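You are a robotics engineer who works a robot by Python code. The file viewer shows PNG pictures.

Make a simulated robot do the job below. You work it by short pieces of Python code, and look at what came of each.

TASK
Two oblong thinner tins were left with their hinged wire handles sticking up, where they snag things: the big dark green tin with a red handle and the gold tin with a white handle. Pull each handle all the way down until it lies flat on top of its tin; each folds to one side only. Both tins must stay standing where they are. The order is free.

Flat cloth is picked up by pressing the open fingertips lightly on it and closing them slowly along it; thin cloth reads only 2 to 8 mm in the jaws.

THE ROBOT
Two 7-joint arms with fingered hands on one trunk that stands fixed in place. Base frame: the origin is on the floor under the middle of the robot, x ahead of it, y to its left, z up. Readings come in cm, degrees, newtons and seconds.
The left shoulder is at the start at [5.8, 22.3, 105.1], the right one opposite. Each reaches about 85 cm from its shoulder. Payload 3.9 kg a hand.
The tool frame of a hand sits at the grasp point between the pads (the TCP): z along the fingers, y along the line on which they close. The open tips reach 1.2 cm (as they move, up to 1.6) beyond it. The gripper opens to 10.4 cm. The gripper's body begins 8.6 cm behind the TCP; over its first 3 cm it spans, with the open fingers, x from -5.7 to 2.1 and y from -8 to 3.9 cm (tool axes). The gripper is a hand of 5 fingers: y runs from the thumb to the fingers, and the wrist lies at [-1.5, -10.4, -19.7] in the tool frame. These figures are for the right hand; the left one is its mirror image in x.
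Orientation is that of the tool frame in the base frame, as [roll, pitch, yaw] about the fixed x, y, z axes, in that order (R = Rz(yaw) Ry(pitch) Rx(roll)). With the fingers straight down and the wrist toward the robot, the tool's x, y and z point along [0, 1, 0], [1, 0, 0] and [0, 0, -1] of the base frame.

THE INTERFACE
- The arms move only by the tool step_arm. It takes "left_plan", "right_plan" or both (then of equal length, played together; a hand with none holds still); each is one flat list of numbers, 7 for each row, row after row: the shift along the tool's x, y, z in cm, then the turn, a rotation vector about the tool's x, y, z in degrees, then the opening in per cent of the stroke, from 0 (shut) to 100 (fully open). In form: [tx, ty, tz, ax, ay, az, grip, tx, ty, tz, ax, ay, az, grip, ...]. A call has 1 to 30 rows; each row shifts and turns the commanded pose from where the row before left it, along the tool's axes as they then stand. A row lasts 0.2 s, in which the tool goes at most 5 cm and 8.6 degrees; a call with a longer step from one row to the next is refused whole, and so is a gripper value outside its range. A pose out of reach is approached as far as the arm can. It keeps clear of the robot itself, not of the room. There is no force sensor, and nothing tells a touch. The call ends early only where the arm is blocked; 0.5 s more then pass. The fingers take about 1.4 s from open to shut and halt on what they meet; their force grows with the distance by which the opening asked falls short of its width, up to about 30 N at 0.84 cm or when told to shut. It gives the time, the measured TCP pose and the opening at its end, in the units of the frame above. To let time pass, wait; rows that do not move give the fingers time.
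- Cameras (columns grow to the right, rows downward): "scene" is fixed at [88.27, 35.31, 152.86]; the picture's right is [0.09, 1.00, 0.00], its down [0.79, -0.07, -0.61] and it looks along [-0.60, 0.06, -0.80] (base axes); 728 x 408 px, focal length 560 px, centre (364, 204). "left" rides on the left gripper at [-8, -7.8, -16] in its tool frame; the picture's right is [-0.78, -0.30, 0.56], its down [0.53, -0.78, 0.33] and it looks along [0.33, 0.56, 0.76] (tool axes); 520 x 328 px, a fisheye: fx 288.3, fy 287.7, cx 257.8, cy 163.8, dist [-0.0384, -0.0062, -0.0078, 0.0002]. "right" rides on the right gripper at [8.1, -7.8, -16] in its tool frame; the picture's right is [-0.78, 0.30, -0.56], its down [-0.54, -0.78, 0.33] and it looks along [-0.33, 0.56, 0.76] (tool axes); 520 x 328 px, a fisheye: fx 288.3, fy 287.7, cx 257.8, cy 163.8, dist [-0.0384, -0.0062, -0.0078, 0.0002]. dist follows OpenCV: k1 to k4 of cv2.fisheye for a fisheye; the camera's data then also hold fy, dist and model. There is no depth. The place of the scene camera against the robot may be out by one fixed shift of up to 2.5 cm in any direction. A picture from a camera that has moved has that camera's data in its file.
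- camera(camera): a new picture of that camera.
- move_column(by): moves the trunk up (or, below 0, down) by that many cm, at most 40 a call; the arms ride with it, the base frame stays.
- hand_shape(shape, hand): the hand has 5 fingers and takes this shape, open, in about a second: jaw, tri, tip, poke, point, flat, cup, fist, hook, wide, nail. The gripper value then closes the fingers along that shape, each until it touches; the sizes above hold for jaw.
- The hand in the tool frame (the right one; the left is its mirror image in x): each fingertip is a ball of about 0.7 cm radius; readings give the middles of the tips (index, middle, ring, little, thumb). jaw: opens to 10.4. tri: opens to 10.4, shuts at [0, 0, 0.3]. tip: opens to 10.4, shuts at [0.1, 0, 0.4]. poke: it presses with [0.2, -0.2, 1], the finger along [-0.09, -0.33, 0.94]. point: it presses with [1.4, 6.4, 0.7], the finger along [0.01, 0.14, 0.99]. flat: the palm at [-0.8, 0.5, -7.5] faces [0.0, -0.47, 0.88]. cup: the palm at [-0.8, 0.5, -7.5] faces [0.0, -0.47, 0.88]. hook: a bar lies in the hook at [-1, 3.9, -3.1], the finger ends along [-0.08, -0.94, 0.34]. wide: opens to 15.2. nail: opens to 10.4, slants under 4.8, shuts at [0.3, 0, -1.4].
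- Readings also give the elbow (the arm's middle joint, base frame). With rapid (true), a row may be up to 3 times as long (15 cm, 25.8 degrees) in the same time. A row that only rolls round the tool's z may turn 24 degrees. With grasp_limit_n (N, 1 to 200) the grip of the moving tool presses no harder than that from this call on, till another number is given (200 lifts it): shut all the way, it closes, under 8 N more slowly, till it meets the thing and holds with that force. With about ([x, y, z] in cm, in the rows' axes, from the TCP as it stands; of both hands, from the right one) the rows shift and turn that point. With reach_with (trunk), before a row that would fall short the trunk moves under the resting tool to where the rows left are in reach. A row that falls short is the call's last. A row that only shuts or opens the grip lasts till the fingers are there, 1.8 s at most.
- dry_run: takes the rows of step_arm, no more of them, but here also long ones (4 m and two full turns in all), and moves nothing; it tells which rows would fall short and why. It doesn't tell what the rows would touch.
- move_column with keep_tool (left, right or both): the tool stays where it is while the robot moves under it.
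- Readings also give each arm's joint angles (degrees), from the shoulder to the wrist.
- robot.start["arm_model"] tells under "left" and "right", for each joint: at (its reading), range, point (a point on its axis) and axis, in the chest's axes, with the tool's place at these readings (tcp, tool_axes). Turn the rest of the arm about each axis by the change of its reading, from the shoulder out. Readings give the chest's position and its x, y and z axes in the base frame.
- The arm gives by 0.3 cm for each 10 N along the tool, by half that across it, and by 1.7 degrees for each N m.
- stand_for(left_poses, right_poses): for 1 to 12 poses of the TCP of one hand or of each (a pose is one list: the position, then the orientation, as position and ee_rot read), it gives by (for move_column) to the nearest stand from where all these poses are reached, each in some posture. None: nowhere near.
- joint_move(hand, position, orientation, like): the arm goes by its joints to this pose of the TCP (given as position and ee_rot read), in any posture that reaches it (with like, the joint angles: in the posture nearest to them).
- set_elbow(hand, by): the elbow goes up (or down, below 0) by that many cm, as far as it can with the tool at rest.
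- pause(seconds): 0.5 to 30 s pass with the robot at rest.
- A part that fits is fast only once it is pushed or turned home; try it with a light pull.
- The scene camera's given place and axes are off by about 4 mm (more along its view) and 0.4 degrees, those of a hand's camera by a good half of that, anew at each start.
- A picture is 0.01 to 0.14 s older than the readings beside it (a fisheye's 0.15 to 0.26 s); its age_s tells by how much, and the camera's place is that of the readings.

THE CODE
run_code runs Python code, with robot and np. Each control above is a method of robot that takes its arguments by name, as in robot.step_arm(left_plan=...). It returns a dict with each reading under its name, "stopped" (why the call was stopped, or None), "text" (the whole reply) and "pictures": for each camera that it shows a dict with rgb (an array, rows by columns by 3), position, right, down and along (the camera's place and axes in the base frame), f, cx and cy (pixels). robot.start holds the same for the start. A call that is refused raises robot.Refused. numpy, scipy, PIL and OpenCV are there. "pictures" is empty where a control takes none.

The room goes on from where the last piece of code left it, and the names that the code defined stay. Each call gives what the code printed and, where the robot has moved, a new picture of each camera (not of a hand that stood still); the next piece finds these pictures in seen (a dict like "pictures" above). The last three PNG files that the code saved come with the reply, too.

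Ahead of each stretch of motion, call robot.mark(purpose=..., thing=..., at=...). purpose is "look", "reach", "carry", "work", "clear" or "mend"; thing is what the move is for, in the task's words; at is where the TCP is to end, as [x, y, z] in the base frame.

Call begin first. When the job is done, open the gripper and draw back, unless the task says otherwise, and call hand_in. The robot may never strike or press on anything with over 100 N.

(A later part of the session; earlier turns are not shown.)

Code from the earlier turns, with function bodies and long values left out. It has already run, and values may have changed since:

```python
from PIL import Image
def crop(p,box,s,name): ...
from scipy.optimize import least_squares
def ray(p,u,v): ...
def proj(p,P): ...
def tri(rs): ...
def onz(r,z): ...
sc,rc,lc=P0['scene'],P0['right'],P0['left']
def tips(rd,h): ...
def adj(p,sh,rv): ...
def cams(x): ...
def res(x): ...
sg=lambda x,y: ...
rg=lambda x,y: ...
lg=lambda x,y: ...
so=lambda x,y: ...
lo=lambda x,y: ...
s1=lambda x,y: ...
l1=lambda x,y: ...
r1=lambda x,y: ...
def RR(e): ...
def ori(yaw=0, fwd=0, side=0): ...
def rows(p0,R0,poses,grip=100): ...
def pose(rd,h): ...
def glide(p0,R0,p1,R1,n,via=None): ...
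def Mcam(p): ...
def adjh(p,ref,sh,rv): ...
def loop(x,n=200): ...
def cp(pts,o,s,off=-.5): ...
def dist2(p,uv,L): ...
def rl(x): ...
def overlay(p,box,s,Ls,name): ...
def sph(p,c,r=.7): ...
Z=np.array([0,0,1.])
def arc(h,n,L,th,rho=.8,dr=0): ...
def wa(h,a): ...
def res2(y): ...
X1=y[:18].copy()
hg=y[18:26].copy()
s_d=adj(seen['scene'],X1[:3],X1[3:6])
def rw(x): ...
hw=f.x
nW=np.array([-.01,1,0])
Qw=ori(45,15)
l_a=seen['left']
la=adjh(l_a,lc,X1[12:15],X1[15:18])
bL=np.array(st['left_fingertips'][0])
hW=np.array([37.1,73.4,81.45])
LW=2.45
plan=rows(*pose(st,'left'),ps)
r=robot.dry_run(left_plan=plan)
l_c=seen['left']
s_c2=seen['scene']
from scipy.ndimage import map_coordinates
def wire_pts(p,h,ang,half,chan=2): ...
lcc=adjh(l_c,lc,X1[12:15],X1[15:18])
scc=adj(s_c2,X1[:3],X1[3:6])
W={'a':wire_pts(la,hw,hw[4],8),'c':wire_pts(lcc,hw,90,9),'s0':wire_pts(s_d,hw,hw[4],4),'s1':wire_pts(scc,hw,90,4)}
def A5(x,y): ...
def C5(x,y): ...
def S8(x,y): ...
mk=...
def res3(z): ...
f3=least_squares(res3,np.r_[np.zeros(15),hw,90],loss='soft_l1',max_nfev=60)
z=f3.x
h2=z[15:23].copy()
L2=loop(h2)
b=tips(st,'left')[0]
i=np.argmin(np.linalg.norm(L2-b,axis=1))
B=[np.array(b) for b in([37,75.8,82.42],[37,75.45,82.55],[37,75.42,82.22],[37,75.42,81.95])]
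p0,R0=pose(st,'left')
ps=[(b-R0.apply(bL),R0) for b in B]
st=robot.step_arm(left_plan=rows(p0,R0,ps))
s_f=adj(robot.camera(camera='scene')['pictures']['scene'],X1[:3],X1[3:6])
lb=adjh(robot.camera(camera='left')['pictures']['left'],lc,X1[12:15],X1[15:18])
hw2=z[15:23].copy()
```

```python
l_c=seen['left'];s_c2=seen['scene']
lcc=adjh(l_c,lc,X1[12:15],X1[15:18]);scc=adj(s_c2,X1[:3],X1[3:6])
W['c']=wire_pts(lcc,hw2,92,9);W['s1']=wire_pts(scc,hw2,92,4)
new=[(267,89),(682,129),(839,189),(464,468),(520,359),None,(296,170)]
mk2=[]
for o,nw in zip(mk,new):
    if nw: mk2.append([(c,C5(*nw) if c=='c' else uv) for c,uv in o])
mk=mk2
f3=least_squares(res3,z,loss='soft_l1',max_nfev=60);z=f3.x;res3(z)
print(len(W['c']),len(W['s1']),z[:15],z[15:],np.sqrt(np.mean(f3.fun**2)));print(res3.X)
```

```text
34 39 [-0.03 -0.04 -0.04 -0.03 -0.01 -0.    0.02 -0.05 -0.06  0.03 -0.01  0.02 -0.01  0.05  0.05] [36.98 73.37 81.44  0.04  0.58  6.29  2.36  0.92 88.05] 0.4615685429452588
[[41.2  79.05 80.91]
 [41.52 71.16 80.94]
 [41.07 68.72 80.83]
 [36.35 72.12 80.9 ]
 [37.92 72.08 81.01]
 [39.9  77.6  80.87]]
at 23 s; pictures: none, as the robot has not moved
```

```python
p0,R0=pose(st,'left')
ps=[(p0-Z*.15,R0),(p0-Z*.3,R0)]
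robot.mark(purpose='work',thing='white handle of the gold tin',at=[float(v) for v in ps[-1][0]])
st=robot.step_arm(left_plan=rows(p0,R0,ps));print(st['text']);print(ps[-1][0],tips(st,'left')[0])
s_f=adj(robot.camera(camera='scene')['pictures']['scene'],X1[:3],X1[3:6])
lb=adjh(robot.camera(camera='left')['pictures']['left'],lc,X1[12:15],X1[15:18])
crop(s_f,(525,145,645,235),8,'a.png')
crop(lb,(220,150,420,328),5,'b.png')
```

```text
clock: 23.9
left_position: [36.71, 75.75, 82.11]
left_ee_rot: [165.0, 0.1, 135.4]
left_gripper_width: 0.0
left_shape: poke
left_fingertips: [[-0.2, 0.12, 0.34], [0.92, -0.41, -4.71], [2.51, -0.72, -5.49], [3.65, -0.9, -6.18], [-0.72, -0.34, -4.18]]
left_joint angles: [8.0, 46.2, 53.3, 89.1, 30.6, -71.3, 2.3]
left_elbow: [6.15, 46.86, 83.67]
right_position: [50.05, 8.94, 85.27]
right_ee_rot: [170.4, -0.3, 98.0]
right_gripper_width: 0.01
right_shape: poke
right_fingertips: [[0.16, 0.15, 0.26], [-0.92, -0.38, -4.73], [-2.47, -0.66, -5.62], [-3.71, -0.87, -6.17], [0.62, -0.36, -4.09]]
right_joint angles: [94.0, 8.2, -88.1, 105.4, -141.8, 90.8, -92.3]
right_elbow: [38.19, -24.98, 101.91]
left joints allow a turn about the tool's z of: [90.0, -150.0]
trunk travel left (down, up): [-17.5, 21.6]
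chest position: [2.02, 0.17, 105.63]
chest axes: [[0.9859, -0.0004, -0.1675], [0.0, 1.0, -0.0021], [0.1675, 0.0021, 0.9859]]
[36.7  75.59 81.99] [37.   75.75 81.81]
at 24 s; pictures: scene, a.png, b.png
```

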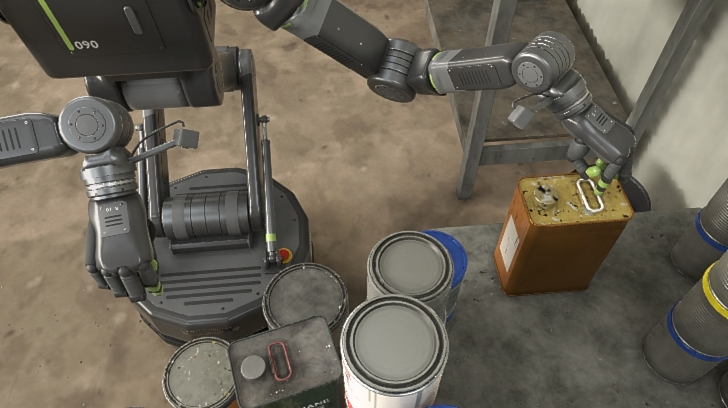

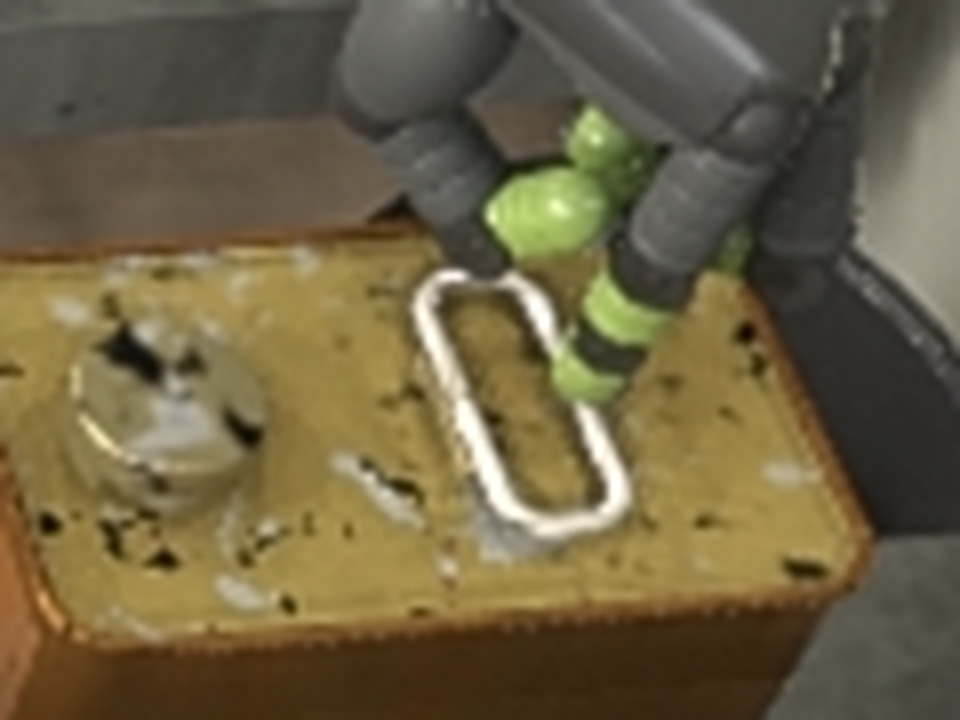

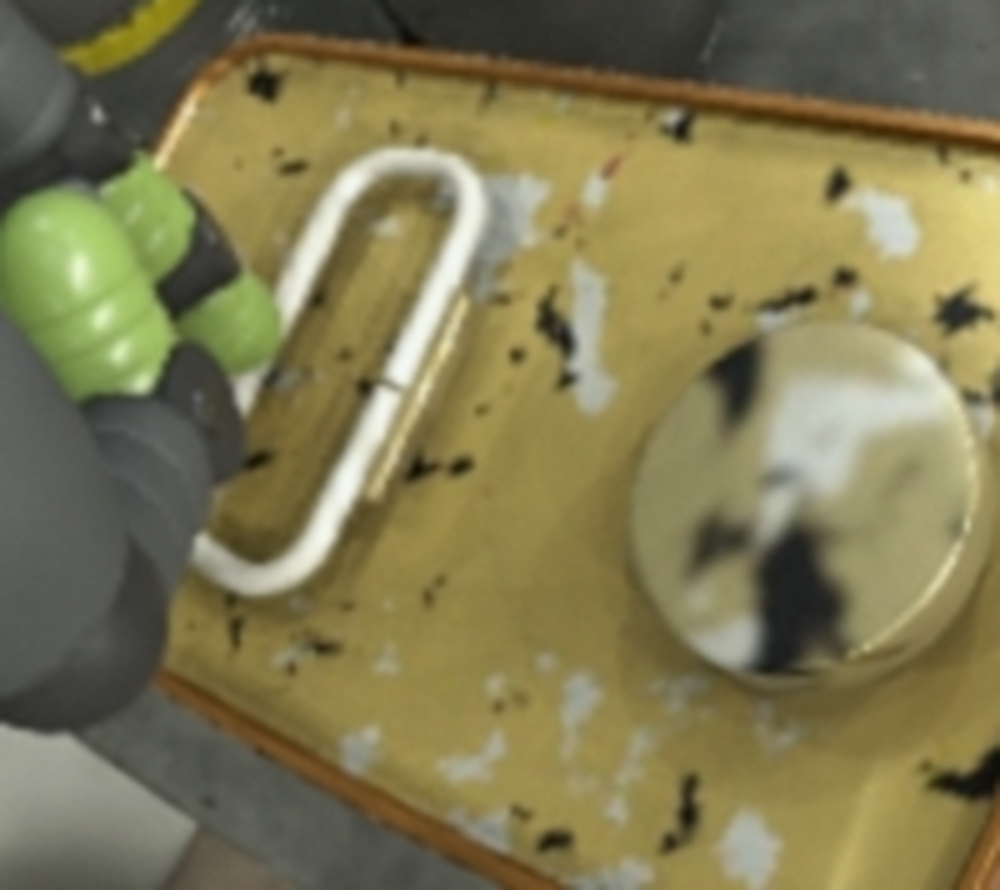

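```python
p0,R0=pose(st,'left')
p1=p0+Z*2.5;end=np.array([33,64,98.])
ps=[(p0+Z*.9,R0),(p1,R0)]+glide(p1,R0,end,ori(35,12),7,via=p1+np.array([-.5,-1.5,9]))
plan=rows(p0,R0,ps)
r=robot.dry_run(left_plan=plan);print(r['text'])
if 'every row' in r['text']:
    robot.mark(purpose='clear',thing='white handle of the gold tin',at=[float(v) for v in end])
    st=robot.step_arm(left_plan=plan);print(st['text'])
    sN=robot.camera(camera='scene')['pictures']['scene'];s_f=adj(sN,X1[:3]+z[12:15],X1[3:6])
    overlay(s_f,(525,145,645,235),8,[(wa(z[15:23],75),(255,0,0)),(wa(z[15:23],90),(0,0,255))],'a.png')
    overlay(adj(sN,X1[:3],X1[3:6]),(220,305,350,408),8,[(wa(hg,75),(0,255,255)),(wa(hg,90),(255,255,0))],'b.png')
    d=np.abs(sN['rgb'].astype(int)-sc['rgb'].astype(int)).max(axis=2)
    Image.fromarray(np.clip(d*3,0,255).astype(np.uint8)).resize((1456,816)).save('c.png')
```

```text
every row is in reach
left fingertips at the last pose, as now bent (base frame): [[33.2, 63.7, 97.4], [31.3, 63.7, 102.2], [30.0, 64.8, 103.0], [29.1, 65.6, 103.6], [32.4, 62.6, 101.7]]
clock: 26.2
left_position: [32.93, 63.71, 97.82]
left_ee_rot: [168.0, -0.3, 124.8]
left_gripper_width: 0.0
left_shape: poke
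left_fingertips: [[-0.2, 0.12, 0.34], [0.92, -0.41, -4.71], [2.51, -0.72, -5.49], [3.65, -0.9, -6.18], [-0.72, -0.34, -4.18]]
left_joint angles: [9.1, 57.1, 62.0, 112.3, 45.9, -104.6, 8.5]
left_elbow: [6.51, 50.67, 88.48]
right_position: [50.06, 8.95, 85.27]
right_ee_rot: [170.4, -0.3, 98.0]
right_gripper_width: 0.01
right_shape: poke
right_fingertips: [[0.16, 0.15, 0.26], [-0.92, -0.38, -4.73], [-2.47, -0.66, -5.62], [-3.71, -0.87, -6.17], [0.62, -0.36, -4.09]]
right_joint angles: [94.0, 8.2, -88.1, 105.5, -141.7, 90.8, -92.3]
right_elbow: [38.21, -25.0, 101.95]
left joints allow a turn about the tool's z of: [110.0, -50.0]
trunk travel left (down, up): [-17.5, 21.6]
chest position: [2.06, 0.19, 105.57]
chest axes: [[0.9857, -0.0004, -0.1683], [0.0, 1.0, -0.0023], [0.1683, 0.0023, 0.9857]]
at 26 s; pictures: scene, left, a.png, b.png, c.png
```

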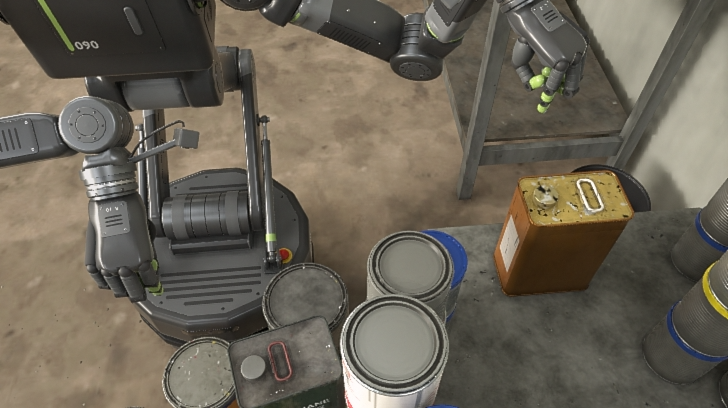

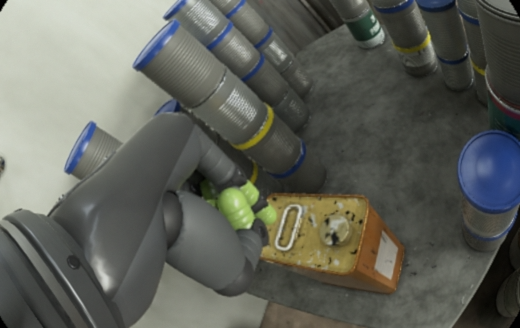

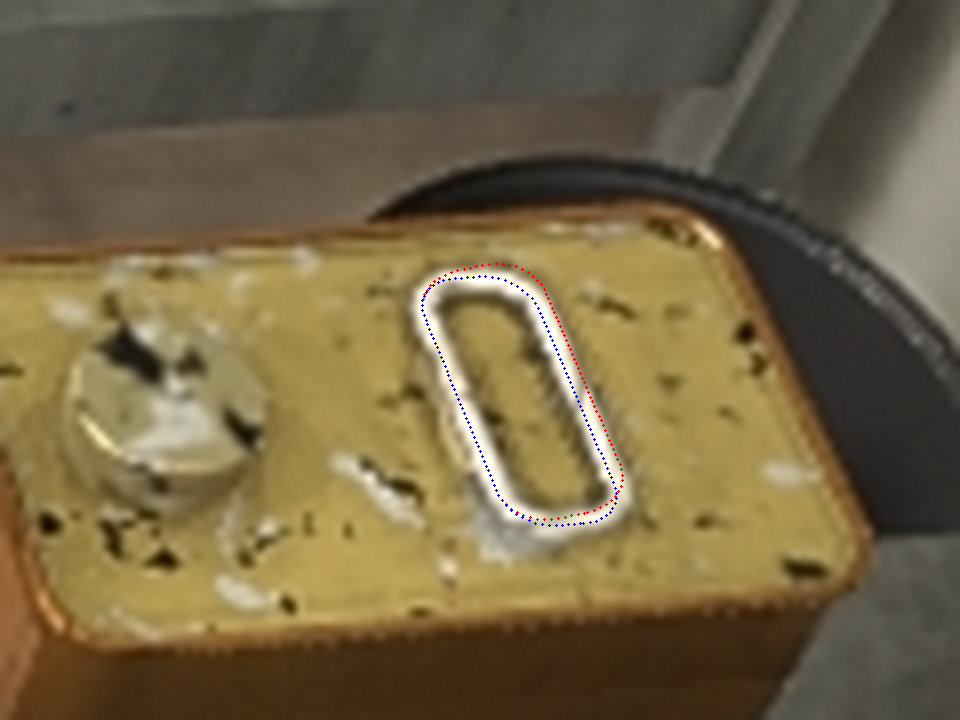

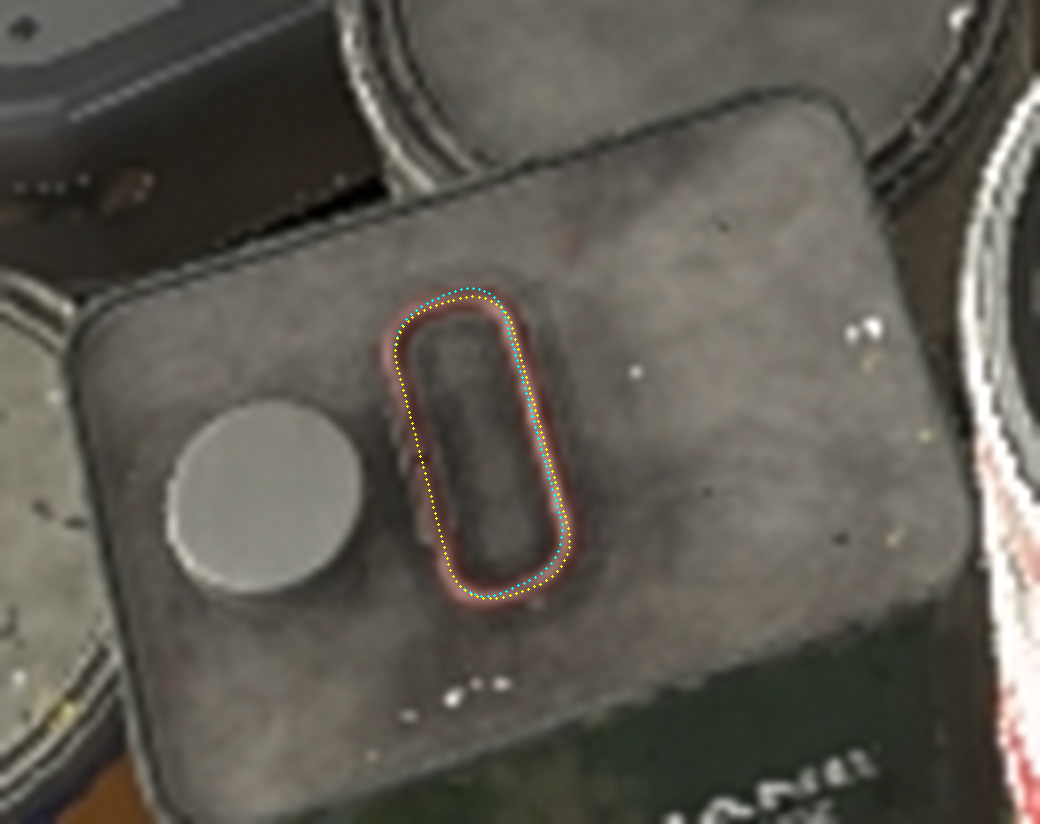

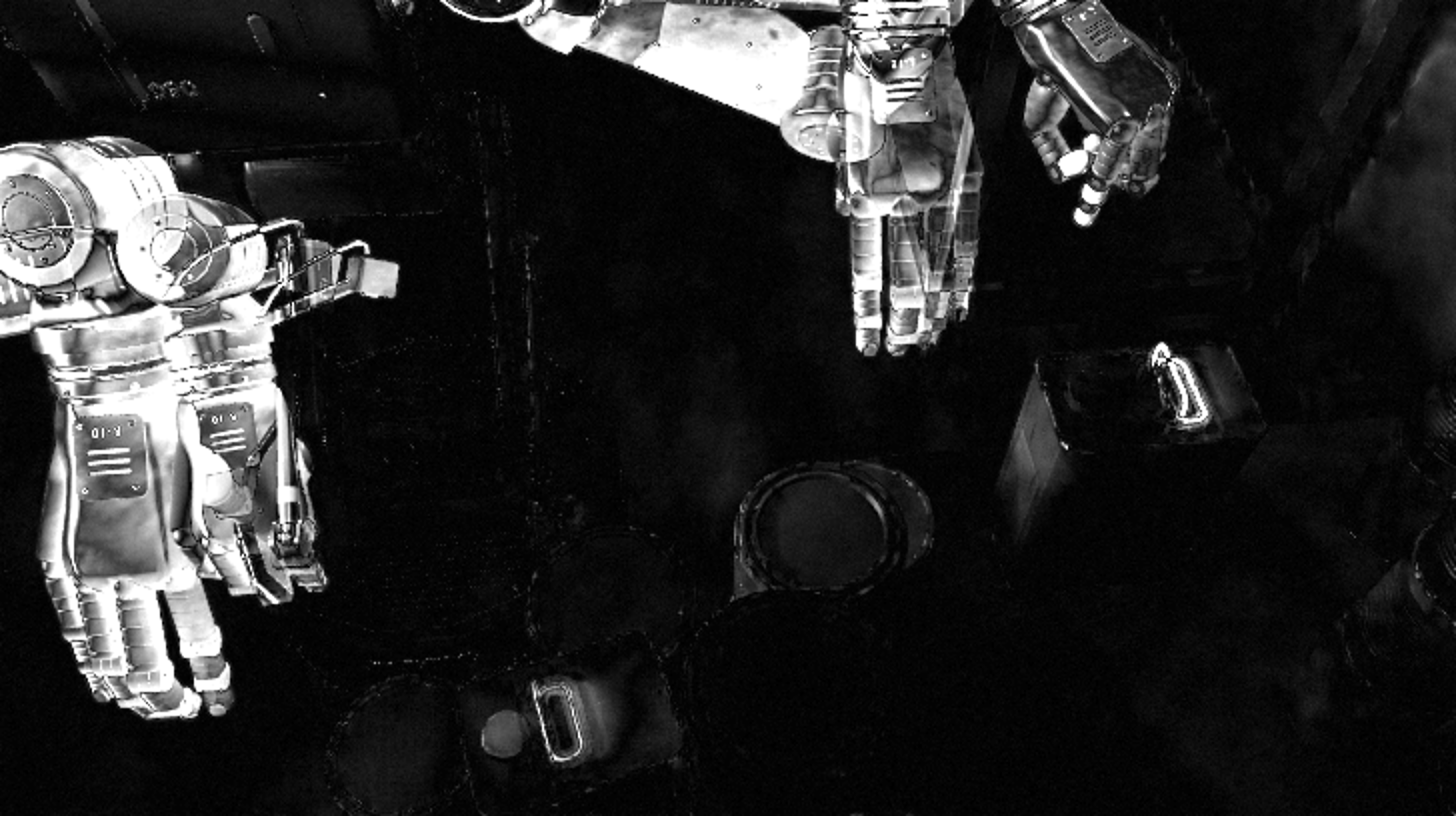

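```python
robot.mark(purpose='clear',thing='white handle of the gold tin',at=[float(v) for v in st['left_position']])
st=robot.hand_shape(shape='jaw',hand='left')
robot.mark(purpose='clear',thing='red handle of the dark green tin',at=[float(v) for v in st['right_position']])
st=robot.hand_shape(shape='jaw',hand='right');print(st['left_gripper_width'],st['right_gripper_width'],st['stopped'])
```

```text
10.18 9.38 None
at 28 s; pictures: scene, right, left
```

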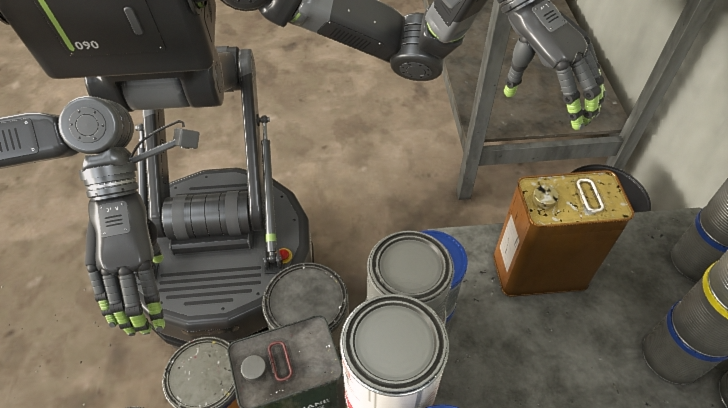

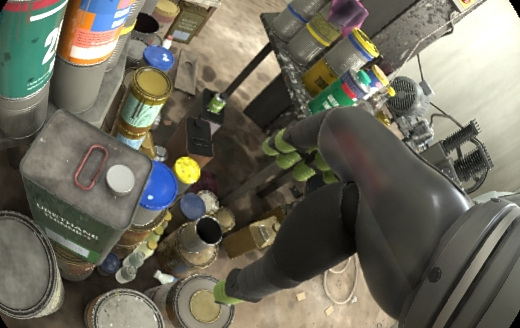

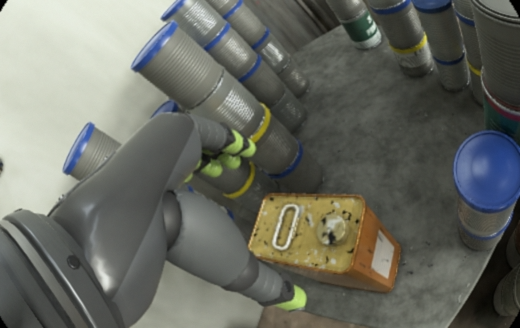

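Request:
hand_in()

```text
Handed in.
```

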